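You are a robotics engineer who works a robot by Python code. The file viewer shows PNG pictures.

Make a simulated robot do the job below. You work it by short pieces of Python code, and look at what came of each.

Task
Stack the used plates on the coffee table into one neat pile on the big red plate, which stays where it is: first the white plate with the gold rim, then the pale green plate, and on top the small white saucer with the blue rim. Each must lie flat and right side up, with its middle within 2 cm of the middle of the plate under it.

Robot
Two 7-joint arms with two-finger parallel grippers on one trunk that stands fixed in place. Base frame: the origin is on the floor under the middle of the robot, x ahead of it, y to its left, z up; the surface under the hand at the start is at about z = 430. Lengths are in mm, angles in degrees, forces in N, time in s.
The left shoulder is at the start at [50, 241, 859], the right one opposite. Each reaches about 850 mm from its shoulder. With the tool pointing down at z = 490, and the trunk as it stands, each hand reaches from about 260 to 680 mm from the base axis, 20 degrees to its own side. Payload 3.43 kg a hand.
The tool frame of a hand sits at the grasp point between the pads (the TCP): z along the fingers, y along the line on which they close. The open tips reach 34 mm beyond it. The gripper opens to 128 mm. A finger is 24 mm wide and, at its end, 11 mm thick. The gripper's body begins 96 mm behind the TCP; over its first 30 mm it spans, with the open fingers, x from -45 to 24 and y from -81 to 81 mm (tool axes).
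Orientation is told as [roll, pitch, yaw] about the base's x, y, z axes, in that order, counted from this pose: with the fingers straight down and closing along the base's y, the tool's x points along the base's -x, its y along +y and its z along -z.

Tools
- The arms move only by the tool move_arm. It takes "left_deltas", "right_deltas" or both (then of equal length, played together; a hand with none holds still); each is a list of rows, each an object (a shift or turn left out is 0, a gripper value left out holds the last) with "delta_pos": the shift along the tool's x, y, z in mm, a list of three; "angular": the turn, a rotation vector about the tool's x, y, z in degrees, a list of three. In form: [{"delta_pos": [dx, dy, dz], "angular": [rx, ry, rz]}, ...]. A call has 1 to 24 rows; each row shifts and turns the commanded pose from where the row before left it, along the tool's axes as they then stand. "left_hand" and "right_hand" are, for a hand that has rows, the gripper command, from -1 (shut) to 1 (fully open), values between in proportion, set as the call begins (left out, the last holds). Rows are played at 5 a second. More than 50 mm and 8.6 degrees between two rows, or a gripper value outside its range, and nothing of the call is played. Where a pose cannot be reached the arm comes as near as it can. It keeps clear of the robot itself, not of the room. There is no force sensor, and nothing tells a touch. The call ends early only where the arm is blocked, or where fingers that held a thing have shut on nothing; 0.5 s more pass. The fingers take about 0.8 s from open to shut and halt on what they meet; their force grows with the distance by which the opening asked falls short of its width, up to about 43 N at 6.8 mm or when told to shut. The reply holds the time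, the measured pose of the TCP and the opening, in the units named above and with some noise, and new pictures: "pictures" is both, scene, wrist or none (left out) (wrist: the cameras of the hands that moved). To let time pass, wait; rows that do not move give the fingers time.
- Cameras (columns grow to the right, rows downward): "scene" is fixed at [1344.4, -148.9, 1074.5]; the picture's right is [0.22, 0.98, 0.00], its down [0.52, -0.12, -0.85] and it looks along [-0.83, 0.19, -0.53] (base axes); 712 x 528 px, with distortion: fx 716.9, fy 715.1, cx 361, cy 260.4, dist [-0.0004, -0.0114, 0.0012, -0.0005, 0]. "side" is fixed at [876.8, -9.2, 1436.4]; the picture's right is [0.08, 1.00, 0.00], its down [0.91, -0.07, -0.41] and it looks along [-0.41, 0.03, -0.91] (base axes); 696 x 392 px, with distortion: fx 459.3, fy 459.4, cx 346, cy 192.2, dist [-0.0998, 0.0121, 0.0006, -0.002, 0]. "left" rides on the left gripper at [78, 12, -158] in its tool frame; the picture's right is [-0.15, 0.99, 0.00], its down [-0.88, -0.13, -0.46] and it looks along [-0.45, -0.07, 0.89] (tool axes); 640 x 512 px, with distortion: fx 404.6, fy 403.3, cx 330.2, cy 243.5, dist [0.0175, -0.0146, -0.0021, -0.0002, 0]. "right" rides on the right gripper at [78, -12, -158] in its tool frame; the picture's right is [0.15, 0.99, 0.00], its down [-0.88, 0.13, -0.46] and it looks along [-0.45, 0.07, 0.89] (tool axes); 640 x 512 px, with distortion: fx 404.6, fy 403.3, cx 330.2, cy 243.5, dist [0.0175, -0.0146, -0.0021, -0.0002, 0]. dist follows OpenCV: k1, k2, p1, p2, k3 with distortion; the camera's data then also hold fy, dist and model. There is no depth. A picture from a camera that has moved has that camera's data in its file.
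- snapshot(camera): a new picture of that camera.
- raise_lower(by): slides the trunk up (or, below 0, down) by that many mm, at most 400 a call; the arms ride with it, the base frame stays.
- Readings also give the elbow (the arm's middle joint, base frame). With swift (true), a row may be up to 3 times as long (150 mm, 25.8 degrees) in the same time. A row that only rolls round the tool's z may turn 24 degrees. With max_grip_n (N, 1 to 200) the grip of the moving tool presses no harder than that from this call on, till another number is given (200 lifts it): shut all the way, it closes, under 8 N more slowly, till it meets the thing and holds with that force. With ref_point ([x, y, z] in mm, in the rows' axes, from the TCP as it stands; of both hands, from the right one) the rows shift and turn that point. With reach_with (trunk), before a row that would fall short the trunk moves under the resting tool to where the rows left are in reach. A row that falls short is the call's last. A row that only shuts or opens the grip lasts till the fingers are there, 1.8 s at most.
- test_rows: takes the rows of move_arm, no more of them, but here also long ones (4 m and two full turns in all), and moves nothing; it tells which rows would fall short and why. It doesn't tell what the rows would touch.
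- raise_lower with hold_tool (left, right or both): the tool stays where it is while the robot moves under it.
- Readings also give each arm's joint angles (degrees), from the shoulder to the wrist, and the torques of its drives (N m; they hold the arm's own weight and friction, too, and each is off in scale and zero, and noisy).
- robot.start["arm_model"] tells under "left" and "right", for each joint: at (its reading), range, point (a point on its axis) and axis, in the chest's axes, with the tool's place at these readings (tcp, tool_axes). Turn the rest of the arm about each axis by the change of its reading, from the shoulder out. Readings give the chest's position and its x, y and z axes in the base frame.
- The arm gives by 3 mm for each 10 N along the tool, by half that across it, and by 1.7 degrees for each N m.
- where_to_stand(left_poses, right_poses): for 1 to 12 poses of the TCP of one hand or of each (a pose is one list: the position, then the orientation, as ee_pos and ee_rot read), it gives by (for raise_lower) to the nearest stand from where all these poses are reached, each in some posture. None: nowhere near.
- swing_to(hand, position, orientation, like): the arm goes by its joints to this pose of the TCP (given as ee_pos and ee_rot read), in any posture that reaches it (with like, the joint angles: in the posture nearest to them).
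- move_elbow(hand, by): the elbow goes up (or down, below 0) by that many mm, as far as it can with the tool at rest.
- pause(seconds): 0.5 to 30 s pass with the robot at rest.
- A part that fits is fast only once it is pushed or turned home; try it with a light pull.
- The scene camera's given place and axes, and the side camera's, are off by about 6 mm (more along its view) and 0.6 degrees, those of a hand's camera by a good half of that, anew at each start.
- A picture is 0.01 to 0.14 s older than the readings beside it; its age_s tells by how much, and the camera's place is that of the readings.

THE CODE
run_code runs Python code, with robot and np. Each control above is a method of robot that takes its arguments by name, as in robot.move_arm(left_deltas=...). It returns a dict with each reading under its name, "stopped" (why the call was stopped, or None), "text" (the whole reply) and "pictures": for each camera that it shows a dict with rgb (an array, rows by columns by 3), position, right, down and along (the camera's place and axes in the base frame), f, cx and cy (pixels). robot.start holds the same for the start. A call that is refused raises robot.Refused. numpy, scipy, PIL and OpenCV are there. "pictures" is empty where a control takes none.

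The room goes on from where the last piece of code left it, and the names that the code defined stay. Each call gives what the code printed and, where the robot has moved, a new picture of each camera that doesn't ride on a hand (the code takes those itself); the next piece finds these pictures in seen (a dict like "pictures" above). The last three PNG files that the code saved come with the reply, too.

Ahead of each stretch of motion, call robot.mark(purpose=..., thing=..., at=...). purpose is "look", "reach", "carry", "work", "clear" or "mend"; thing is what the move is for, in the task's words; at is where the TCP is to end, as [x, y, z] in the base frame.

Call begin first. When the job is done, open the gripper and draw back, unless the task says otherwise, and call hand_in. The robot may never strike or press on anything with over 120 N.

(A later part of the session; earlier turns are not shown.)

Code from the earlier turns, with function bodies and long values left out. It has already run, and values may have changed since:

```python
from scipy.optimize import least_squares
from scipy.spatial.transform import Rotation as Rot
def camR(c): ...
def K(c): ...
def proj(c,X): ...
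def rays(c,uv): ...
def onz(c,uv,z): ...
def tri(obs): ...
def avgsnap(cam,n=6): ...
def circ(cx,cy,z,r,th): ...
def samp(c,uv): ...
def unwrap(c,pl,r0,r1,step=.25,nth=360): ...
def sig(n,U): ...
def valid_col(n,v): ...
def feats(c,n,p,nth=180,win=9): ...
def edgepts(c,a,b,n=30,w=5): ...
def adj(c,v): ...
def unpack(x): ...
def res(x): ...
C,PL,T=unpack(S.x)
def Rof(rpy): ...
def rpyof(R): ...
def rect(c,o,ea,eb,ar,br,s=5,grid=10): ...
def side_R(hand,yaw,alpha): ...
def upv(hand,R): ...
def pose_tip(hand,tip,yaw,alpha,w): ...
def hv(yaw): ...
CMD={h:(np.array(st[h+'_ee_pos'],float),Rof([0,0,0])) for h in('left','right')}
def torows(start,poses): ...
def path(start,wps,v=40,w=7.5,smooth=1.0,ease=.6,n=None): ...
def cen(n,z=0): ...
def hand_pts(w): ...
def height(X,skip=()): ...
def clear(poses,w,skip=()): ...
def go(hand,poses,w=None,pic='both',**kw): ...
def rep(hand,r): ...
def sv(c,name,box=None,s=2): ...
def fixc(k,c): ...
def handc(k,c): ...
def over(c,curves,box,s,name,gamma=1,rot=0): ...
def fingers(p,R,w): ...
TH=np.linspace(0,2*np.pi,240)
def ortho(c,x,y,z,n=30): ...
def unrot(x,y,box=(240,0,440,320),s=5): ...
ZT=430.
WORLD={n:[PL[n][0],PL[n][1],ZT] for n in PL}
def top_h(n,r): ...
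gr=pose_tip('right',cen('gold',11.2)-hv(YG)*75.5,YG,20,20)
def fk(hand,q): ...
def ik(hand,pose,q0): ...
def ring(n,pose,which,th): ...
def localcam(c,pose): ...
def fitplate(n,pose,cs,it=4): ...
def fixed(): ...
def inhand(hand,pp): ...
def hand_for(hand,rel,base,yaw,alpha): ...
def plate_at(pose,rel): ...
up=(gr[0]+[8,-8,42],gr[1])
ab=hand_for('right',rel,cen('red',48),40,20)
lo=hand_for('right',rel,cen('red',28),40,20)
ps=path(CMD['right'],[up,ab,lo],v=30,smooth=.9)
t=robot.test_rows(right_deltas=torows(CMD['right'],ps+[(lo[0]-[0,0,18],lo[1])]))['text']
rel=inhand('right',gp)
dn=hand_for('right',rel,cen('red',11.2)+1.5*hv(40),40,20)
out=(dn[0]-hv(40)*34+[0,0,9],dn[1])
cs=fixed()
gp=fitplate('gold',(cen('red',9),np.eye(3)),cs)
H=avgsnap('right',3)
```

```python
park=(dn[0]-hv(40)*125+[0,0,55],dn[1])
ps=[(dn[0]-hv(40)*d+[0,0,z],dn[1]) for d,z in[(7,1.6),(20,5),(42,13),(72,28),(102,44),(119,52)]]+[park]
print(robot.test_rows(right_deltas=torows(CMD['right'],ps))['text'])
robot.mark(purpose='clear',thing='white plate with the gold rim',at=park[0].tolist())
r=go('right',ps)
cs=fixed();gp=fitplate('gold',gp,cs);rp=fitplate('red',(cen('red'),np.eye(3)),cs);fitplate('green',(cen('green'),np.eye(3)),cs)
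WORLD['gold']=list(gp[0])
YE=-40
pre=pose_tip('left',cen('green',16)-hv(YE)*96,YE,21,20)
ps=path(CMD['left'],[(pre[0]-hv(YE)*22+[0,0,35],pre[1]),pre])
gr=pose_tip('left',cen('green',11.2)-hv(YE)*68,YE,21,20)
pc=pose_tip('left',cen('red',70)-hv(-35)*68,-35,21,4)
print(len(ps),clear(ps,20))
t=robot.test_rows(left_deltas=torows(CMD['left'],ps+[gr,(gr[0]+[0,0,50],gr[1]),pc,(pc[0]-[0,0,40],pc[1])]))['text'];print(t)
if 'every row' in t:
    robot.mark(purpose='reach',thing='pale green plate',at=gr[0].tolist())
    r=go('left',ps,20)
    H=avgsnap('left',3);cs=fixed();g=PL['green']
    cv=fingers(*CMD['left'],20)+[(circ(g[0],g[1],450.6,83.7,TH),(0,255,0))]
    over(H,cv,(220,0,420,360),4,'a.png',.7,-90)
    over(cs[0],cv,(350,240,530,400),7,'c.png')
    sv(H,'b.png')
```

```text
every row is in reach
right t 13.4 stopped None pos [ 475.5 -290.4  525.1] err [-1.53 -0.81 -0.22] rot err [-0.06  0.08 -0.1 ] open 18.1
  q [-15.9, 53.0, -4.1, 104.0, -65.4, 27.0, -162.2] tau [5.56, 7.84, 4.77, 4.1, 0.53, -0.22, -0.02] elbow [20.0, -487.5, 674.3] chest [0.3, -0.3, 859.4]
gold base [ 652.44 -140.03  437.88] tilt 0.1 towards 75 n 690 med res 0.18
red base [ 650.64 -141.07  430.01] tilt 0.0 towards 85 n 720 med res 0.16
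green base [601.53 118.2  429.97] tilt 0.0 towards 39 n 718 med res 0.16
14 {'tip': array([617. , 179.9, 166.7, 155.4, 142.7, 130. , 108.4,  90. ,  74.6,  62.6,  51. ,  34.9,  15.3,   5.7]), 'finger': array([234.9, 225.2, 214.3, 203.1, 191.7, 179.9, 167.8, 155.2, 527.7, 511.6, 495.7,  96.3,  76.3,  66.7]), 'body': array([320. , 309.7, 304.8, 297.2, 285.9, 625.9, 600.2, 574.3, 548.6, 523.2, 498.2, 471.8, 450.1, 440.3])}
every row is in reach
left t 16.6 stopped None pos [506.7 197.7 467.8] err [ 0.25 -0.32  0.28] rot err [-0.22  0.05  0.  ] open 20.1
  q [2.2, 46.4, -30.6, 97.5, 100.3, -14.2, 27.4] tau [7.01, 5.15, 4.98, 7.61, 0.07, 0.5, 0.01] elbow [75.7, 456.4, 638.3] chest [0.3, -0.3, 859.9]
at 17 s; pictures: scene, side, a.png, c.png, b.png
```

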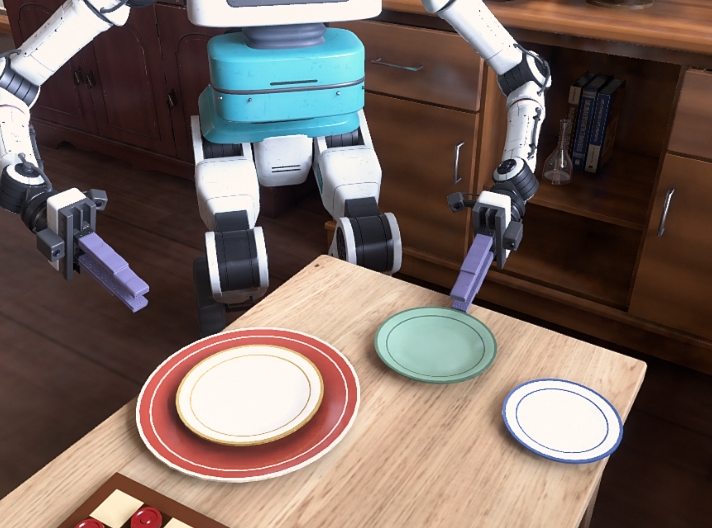

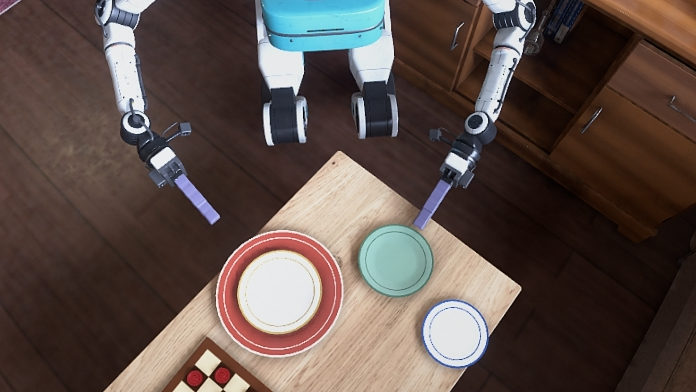

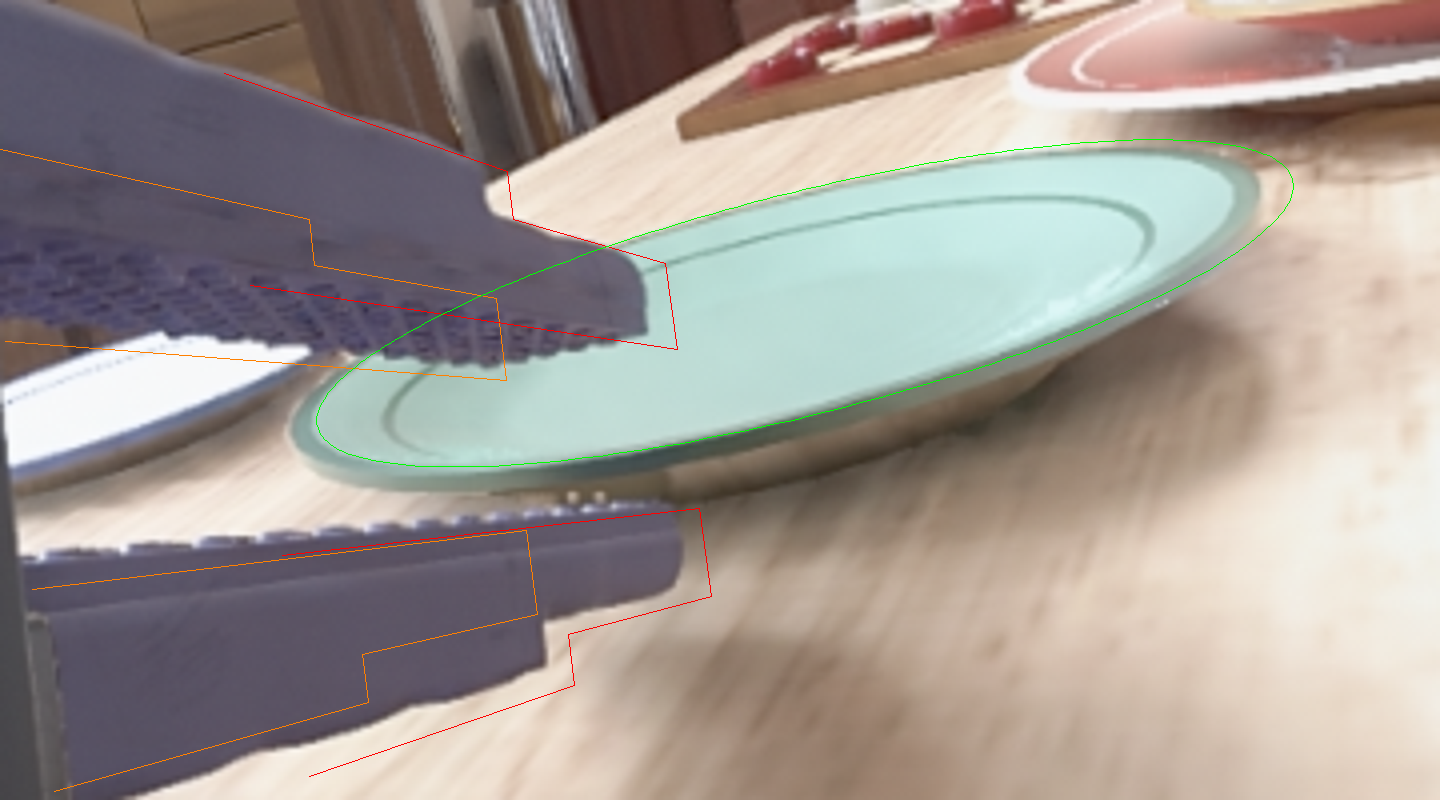

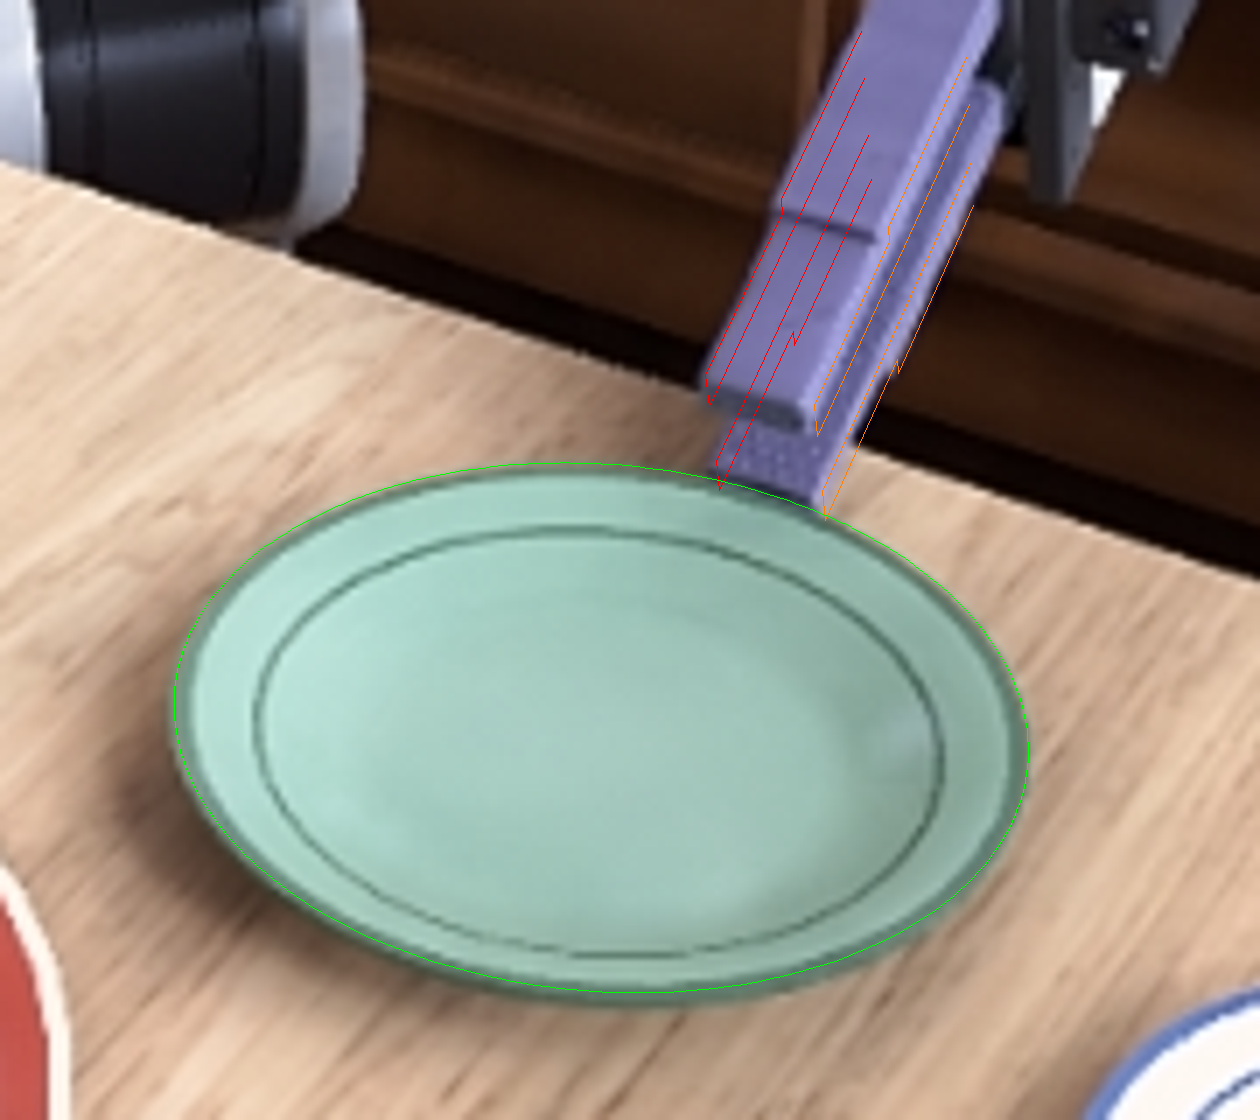

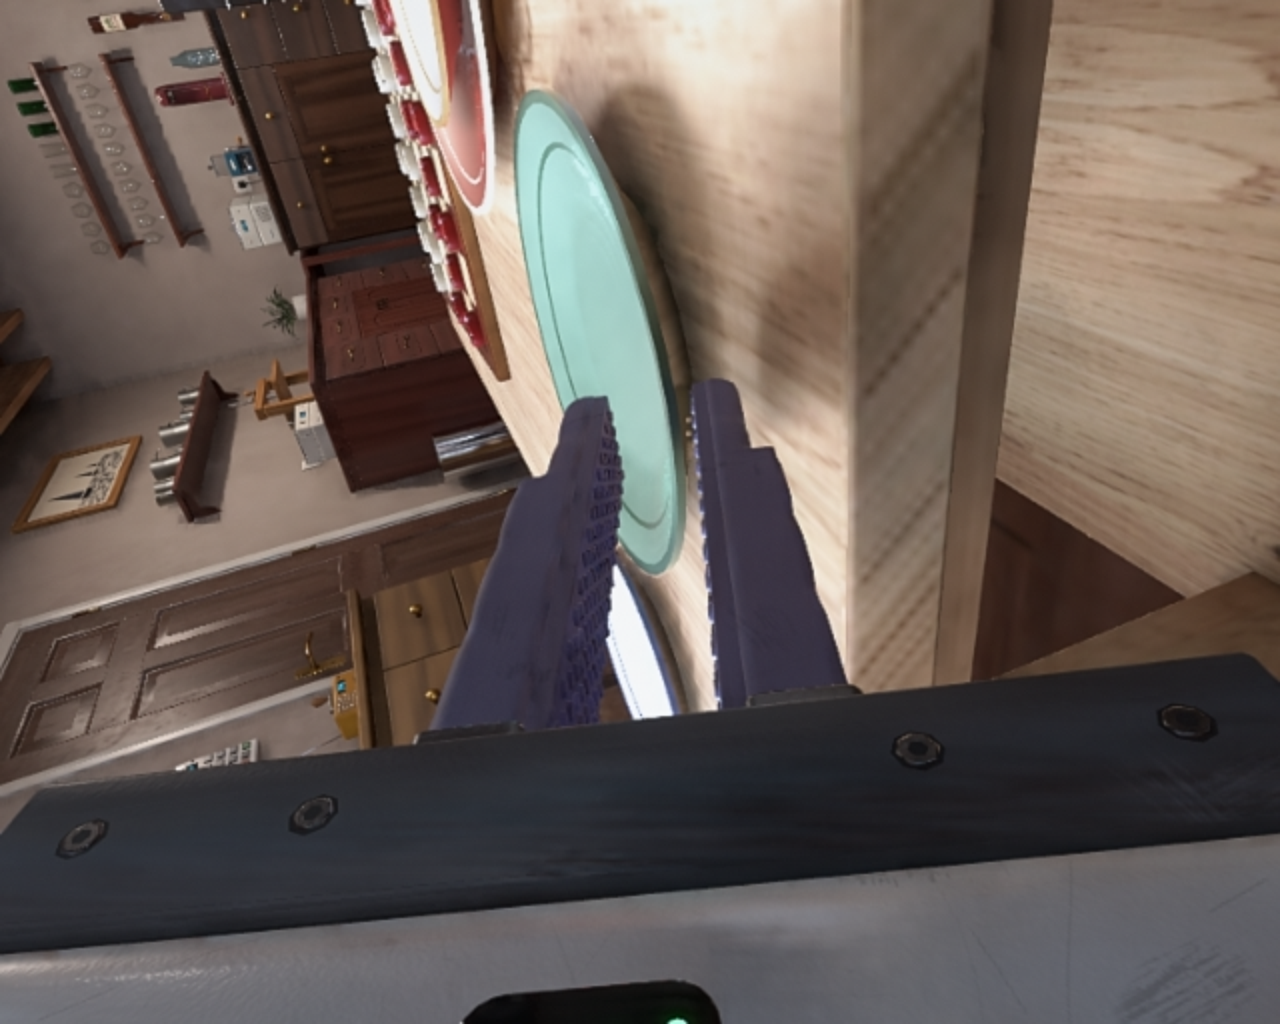

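```python
Hgreen=H
gr=pose_tip('left',cen('green',10.3)-hv(YE)*67.5+[.5,1,0],YE,21,20)
robot.mark(purpose='reach',thing='pale green plate',at=gr[0].tolist())
r=go('left',path(CMD['left'],[gr],n=4))
H=avgsnap('left',3);over(H,[],(220,0,420,360),4,'a.png',.7,-90)
cs=fixed();ep=fitplate('green',(cen('green'),np.eye(3)),cs)
if np.linalg.norm(ep[0]-cen('green'))<4:
    r=go('left',[gr],0)
    cs=fixed();ep=fitplate('green',(cen('green',3),np.eye(3)),cs)
    H=avgsnap('left',3);over(H,[],(220,0,420,360),4,'b.png',.7,-90)
over(cs[0],fingers(*CMD['left'],3)+[(ring('green',ep,'E',TH),(0,255,0))],(350,240,530,400),6,'c.png')
```

```text
left t 17.7 stopped None pos [529.3 179.7 462.4] err [ 0.52 -1.    0.58] rot err [ 0.  0. -0.] open 20.0
  q [8.2, 43.3, -34.9, 93.2, 95.7, -14.0, 31.6] tau [7.83, 3.7, 4.49, 7.42, 0.09, 0.33, 0.05] elbow [99.8, 443.6, 629.5] chest [0.2, -0.3, 859.9]
green base [601.53 118.21 429.98] tilt 0.0 towards 14 n 692 med res 0.17
left t 19.1 stopped None pos [529.6 179.6 462.5] err [ 0.82 -1.1   0.68] rot err [ 0.26  0.31 -0.  ] open 2.4
  q [8.8, 43.8, -35.8, 93.4, 94.2, -13.5, 33.8] tau [9.04, 4.42, 6.29, 8.3, 0.2, 0.82, -0.05] elbow [100.2, 444.6, 630.6] chest [0.4, -0.3, 859.9]
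green base [603.39 116.13 435.04] tilt 2.5 towards -101 n 661 med res 0.18
at 19 s; pictures: scene, side, a.png, b.png, c.png
```

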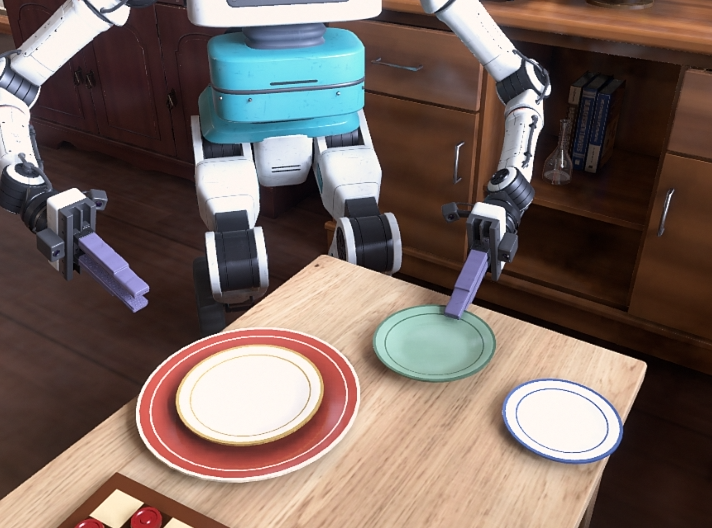

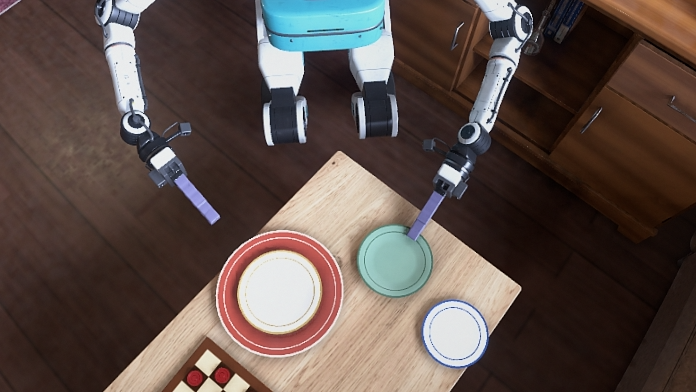

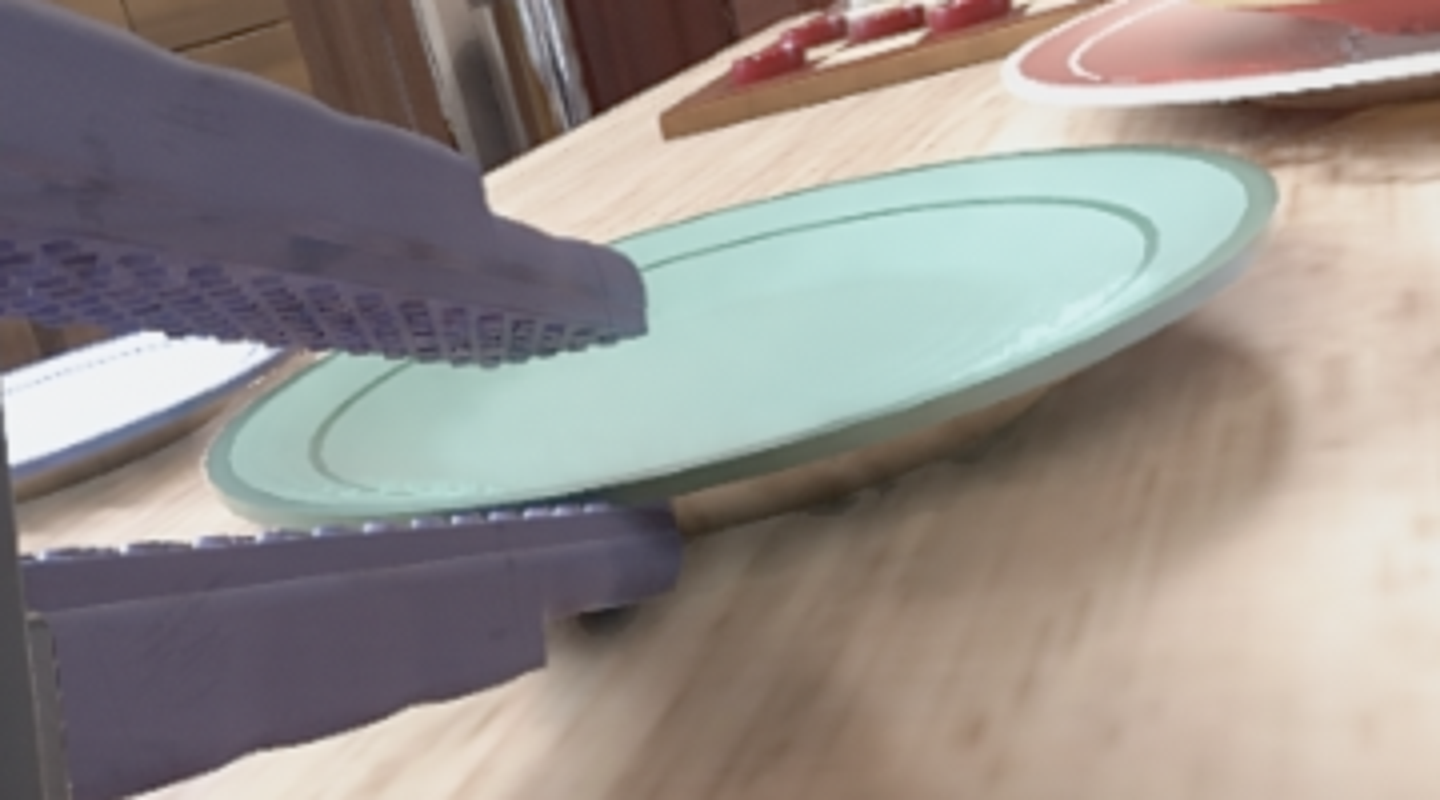

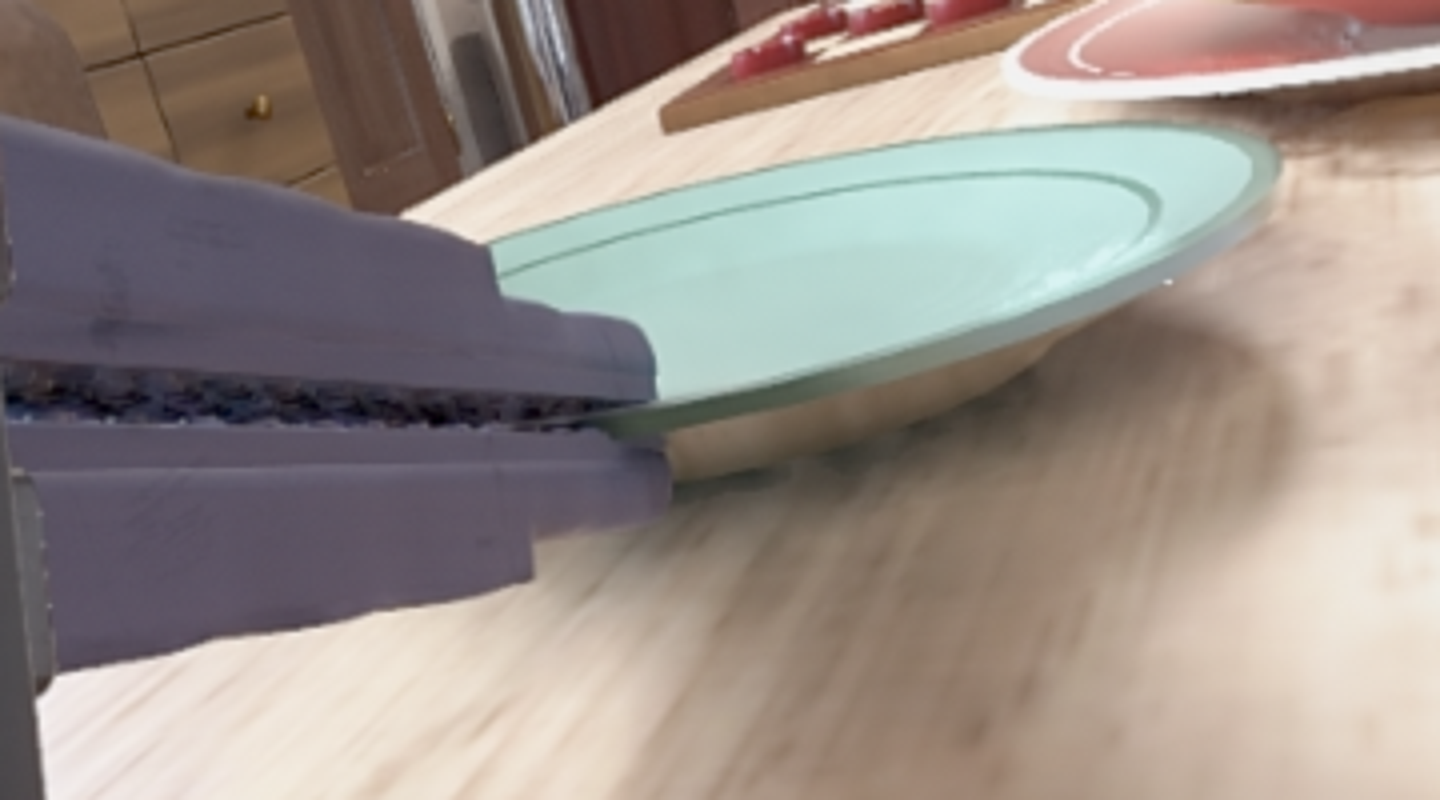

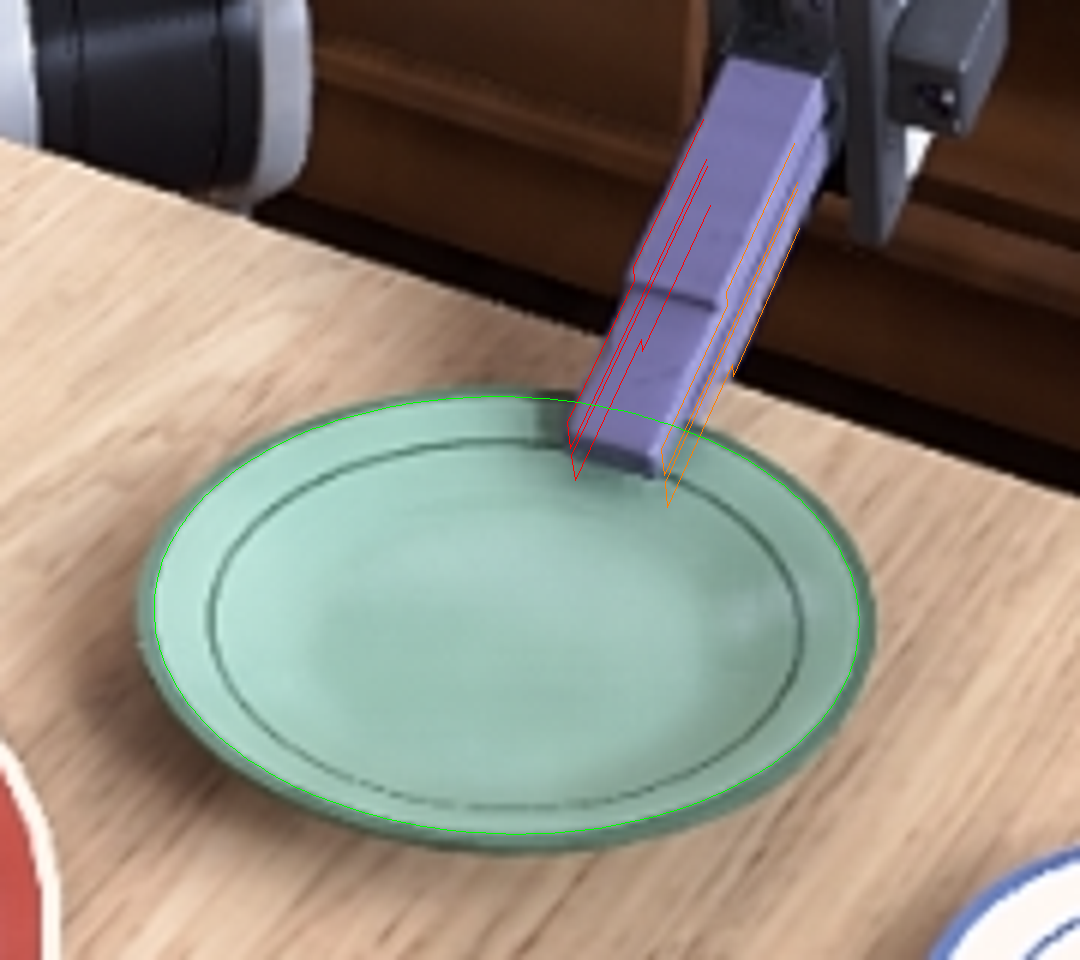

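```python
def hand_for2(hand,rel,base,yaw,tilt,alpha0):
    R=side_R(hand,yaw,alpha0);n0=R@rel[1][:,2];n1=hv(yaw)*np.sin(np.radians(tilt))+np.array([0,0,np.cos(np.radians(tilt))])
    ax=np.cross(n0,n1);R=Rot.from_rotvec(ax/np.linalg.norm(ax)*np.arcsin(np.linalg.norm(ax))).as_matrix()@R
    return np.array(base)-R@rel[0],R
rel=inhand('left',ep);YP=-38
up=(gr[0]+[4,-12,42],gr[1])
ab=hand_for2('left',rel,gp[0]+[0,0,48],YP,4.5,24);lo=hand_for2('left',rel,gp[0]+[0,0,28],YP,4.5,24)
ps=path(CMD['left'],[up,ab,lo],v=30,smooth=.9)
print(np.array([plate_at(q,rel)[0] for q in ps]))
t=robot.test_rows(left_deltas=torows(CMD['left'],ps+[(lo[0]-[0,0,18],lo[1])]))['text'];print(len(ps),t)
if 'every row' in t:
    robot.mark(purpose='carry',thing='pale green plate',at=(lo[0]-[0,0,15]).tolist())
    r=go('left',ps)
    cs=fixed();ep=fitplate('green',plate_at(CMD['left'],rel),cs)
    H=avgsnap('left',3);over(H,[],(220,0,420,360),4,'a.png',.7,-90)
    H2=avgsnap('right',3);over(H2,[],(200,0,440,360),4,'b.png',.8,90)
    over(cs[0],fingers(*CMD['left'],3)+[(ring('green',ep,'E',TH),(0,255,0))],(110,280,380,500),5,'c.png')
```

```text
[[ 604.65  112.3   448.23]
 [ 607.2   103.29  469.16]
 [ 611.47   82.06  477.59]
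 [ 616.42   55.39  478.81]
 [ 621.39   28.54  479.78]
 [ 626.35    1.68  480.75]
 [ 631.3   -25.17  481.72]
 [ 636.26  -52.03  482.7 ]
 [ 641.2   -78.88  483.67]
 [ 646.14 -105.72  484.62]
 [ 650.64 -130.25  483.12]
 [ 652.2  -138.71  472.77]
 [ 652.44 -140.03  465.88]]
13 every row is in reach
left t 23.1 stopped None pos [577.1 -79.8 497.9] err [-0.42 -1.39 -0.28] rot err [-0.1   0.1   0.02] open 2.4
  q [21.9, 3.8, -41.8, 83.2, 13.2, -31.5, 96.9] tau [10.27, -3.52, 2.83, 10.09, -0.07, 1.73, -0.08] elbow [180.2, 248.9, 576.2] chest [0.4, -0.3, 859.7]
green base [ 650.95 -138.88  467.7 ] tilt 4.1 towards -38 n 665 med res 0.15
at 23 s; pictures: scene, side, a.png, b.png, c.png
```

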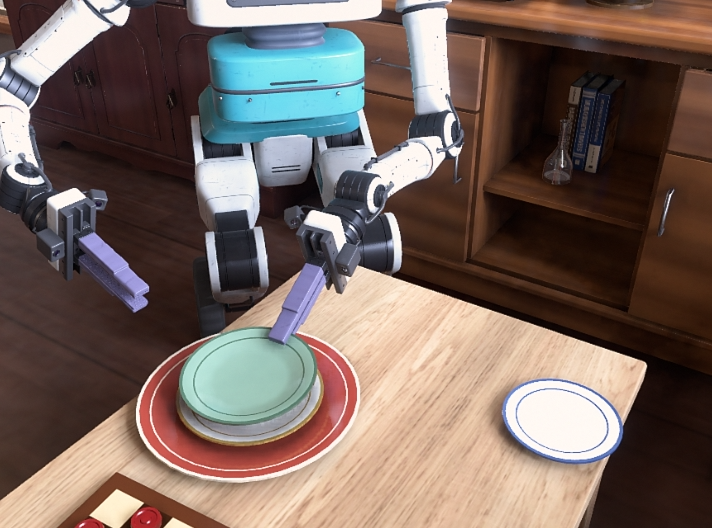

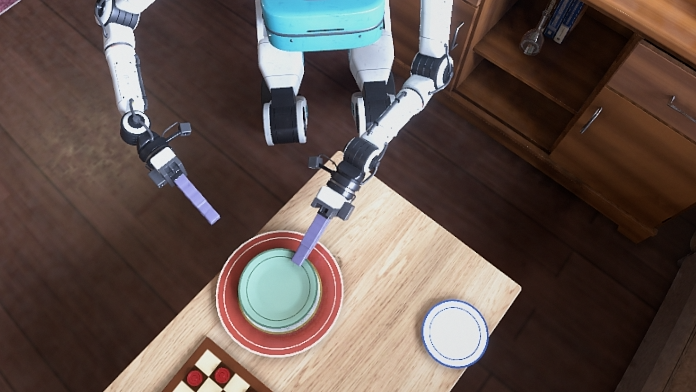

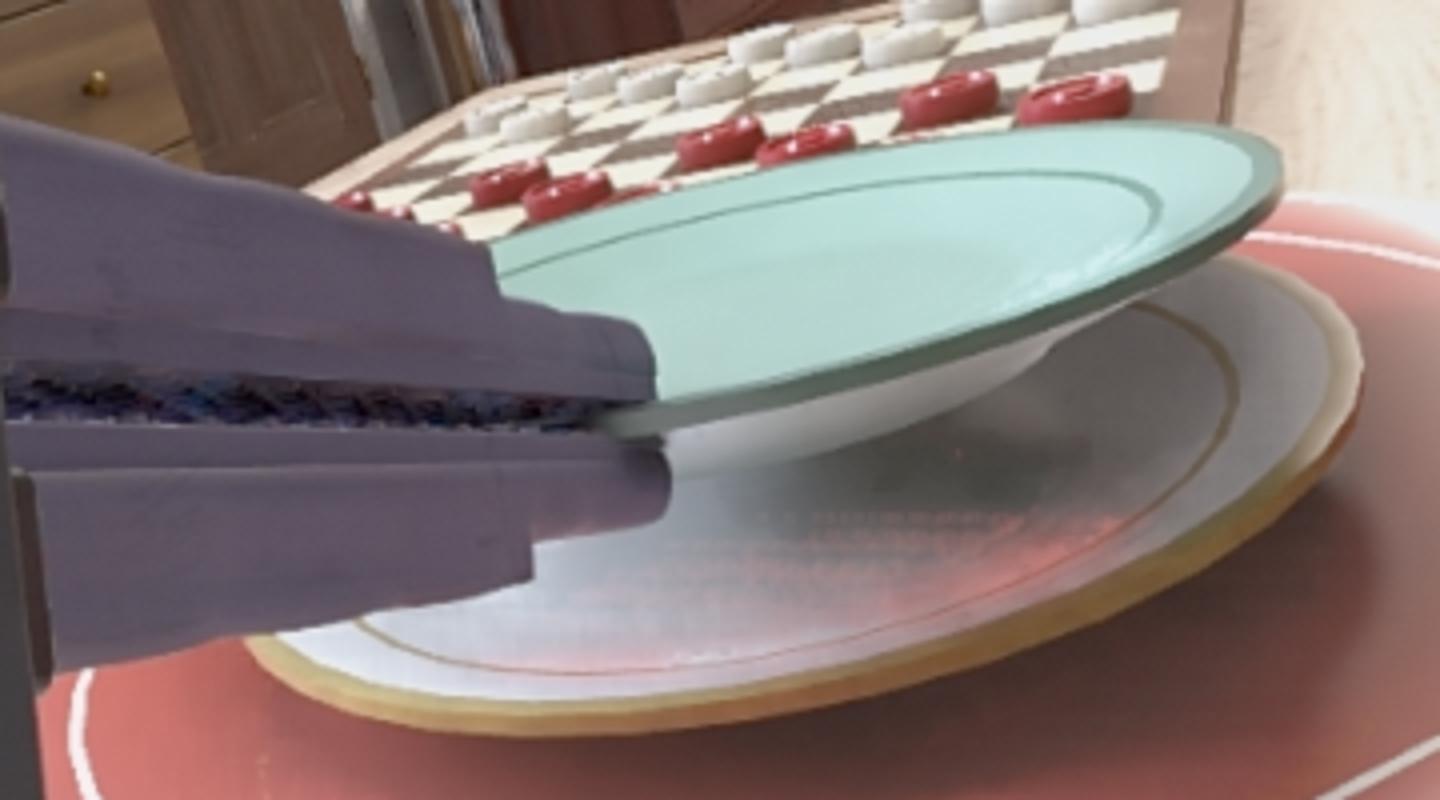

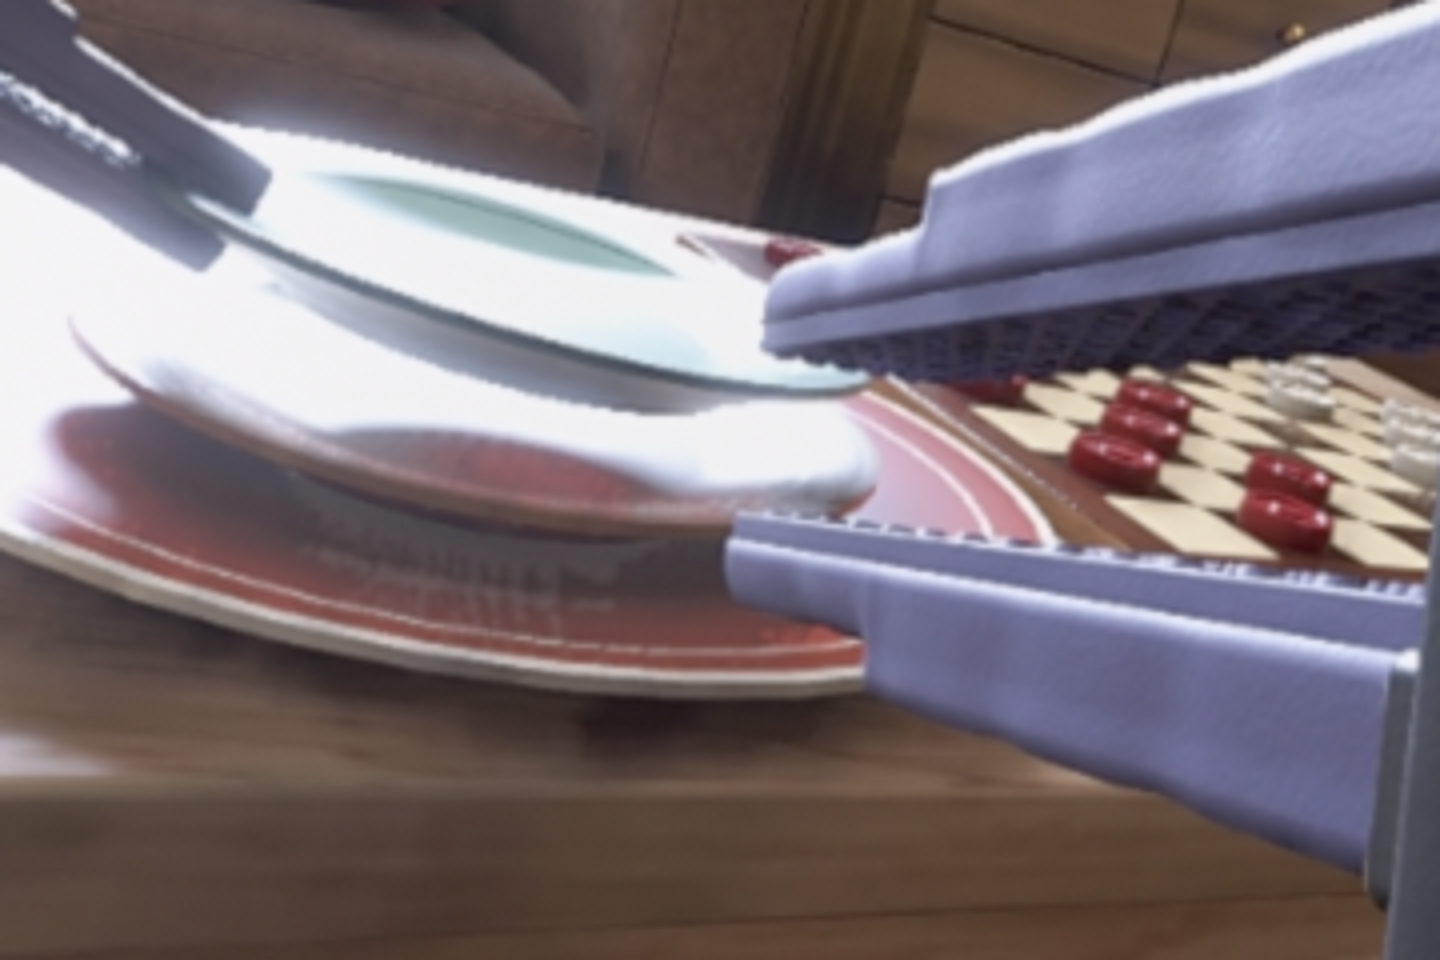

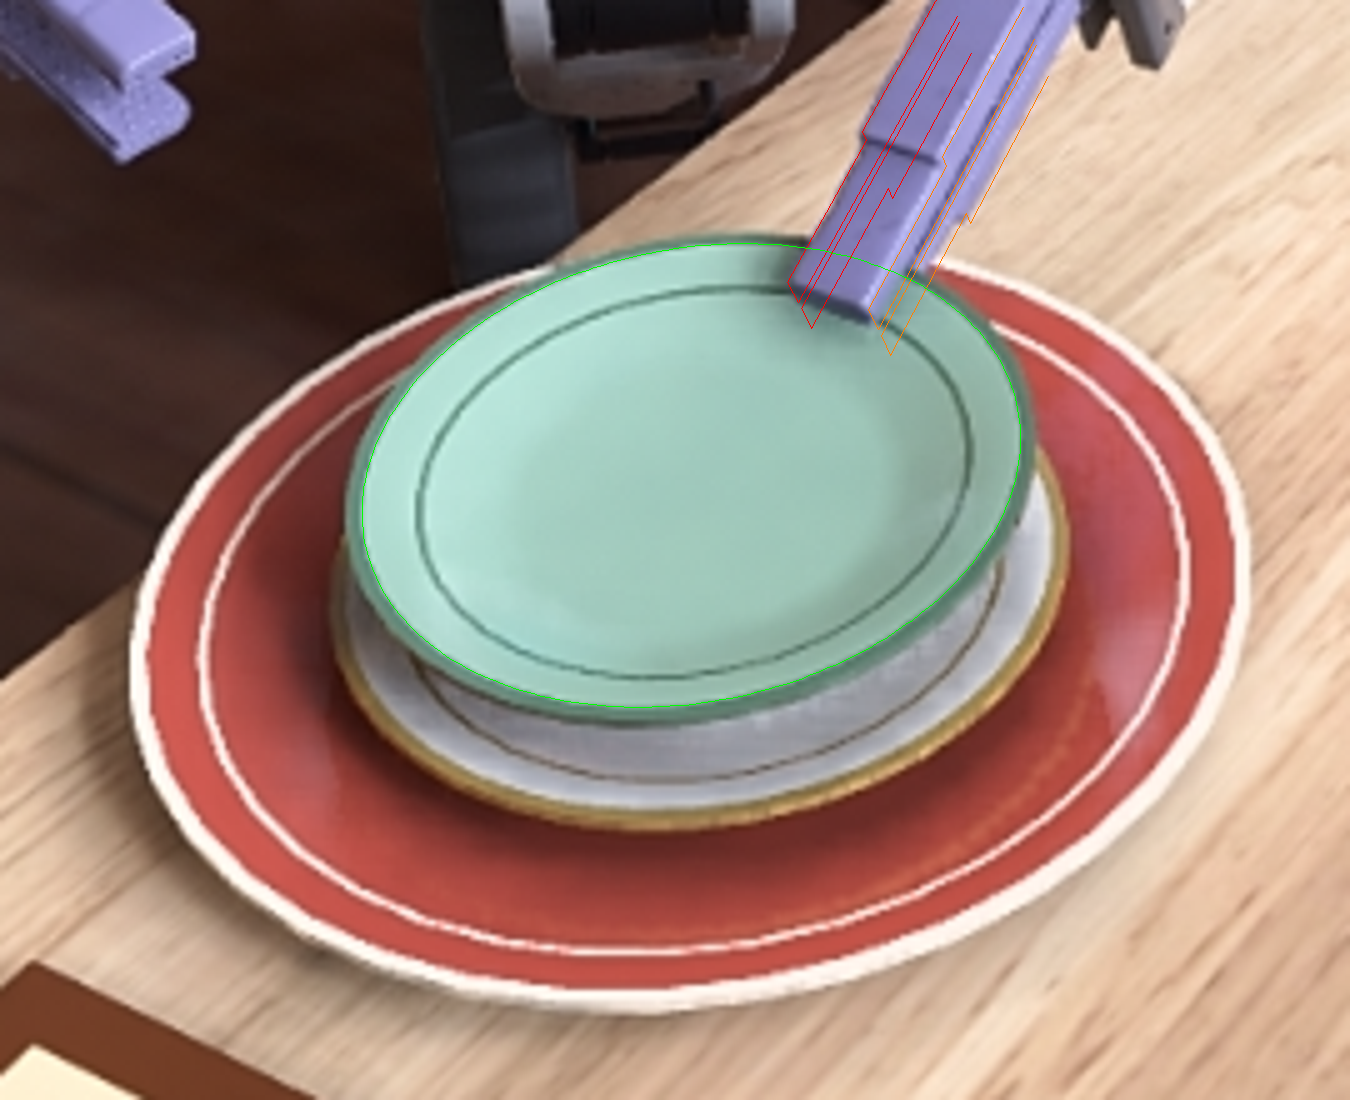

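```python
rel=inhand('left',ep)
dn=hand_for2('left',rel,gp[0]+[0,0,12.9]+2*hv(YP),YP,4.8,24)
def tip_of(hand,pose,w): return pose[0]+34*pose[1][:,2]-upv(hand,pose[1])*w/2
print('tip',tip_of('left',dn,12)-gp[0],np.degrees(np.arcsin(-dn[1][2,2])),clear([dn],12,skip=('green',)))
robot.mark(purpose='carry',thing='pale green plate',at=dn[0].tolist())
r=go('left',path(CMD['left'],[dn],n=3))
cs=fixed();ep=fitplate('green',plate_at(CMD['left'],rel),cs)
robot.mark(purpose='clear',thing='pale green plate',at=(dn[0]-hv(YP)*30+[0,0,15]).tolist())
r=go('left',[dn],12.5)
cs=fixed();ep=fitplate('green',ep,cs)
H=avgsnap('left',3);over(H,[],(220,0,420,360),4,'a.png',.7,-90)
H2=avgsnap('right',3);over(H2,[],(200,0,440,360),4,'b.png',1,90)
over(cs[0],fingers(*CMD['left'],12)+[(ring('green',ep,'E',TH),(0,255,0)),(ring('gold',gp,'E',TH),(0,0,255))],(110,280,380,500),5,'c.png')
```

```text
tip [-49.66  41.07  24.77] 24.975930170999284 {'tip': array([0.2]), 'finger': array([20.9]), 'body': array([32.3])}
left t 23.9 stopped None pos [581.5 -83.3 482.5] err [ 0.61 -2.26  0.05] rot err [-0.12  0.1   0.  ] open 2.4
  q [22.6, 3.0, -42.2, 79.4, 13.8, -29.6, 96.2] tau [10.82, -2.95, 2.57, 10.86, -0.1, 1.72, -0.05] elbow [182.0, 244.8, 578.9] chest [0.4, -0.3, 859.7]
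green base [ 654.78 -141.28  451.6 ] tilt 4.9 towards -37 n 663 med res 0.16
left t 24.7 stopped None pos [581.5 -83.1 482.6] err [ 0.61 -2.06  0.15] rot err [-0.12  0.1   0.  ] open 12.5
  q [22.6, 3.0, -42.2, 79.4, 13.8, -29.6, 96.1] tau [10.06, -2.62, 2.35, 9.21, -0.05, 1.31, -0.05] elbow [182.0, 244.8, 578.9] chest [0.3, -0.3, 859.7]
green base [ 653.94 -140.68  448.69] tilt 3.1 towards -25 n 653 med res 0.14
at 25 s; pictures: scene, side, a.png, b.png, c.png
```

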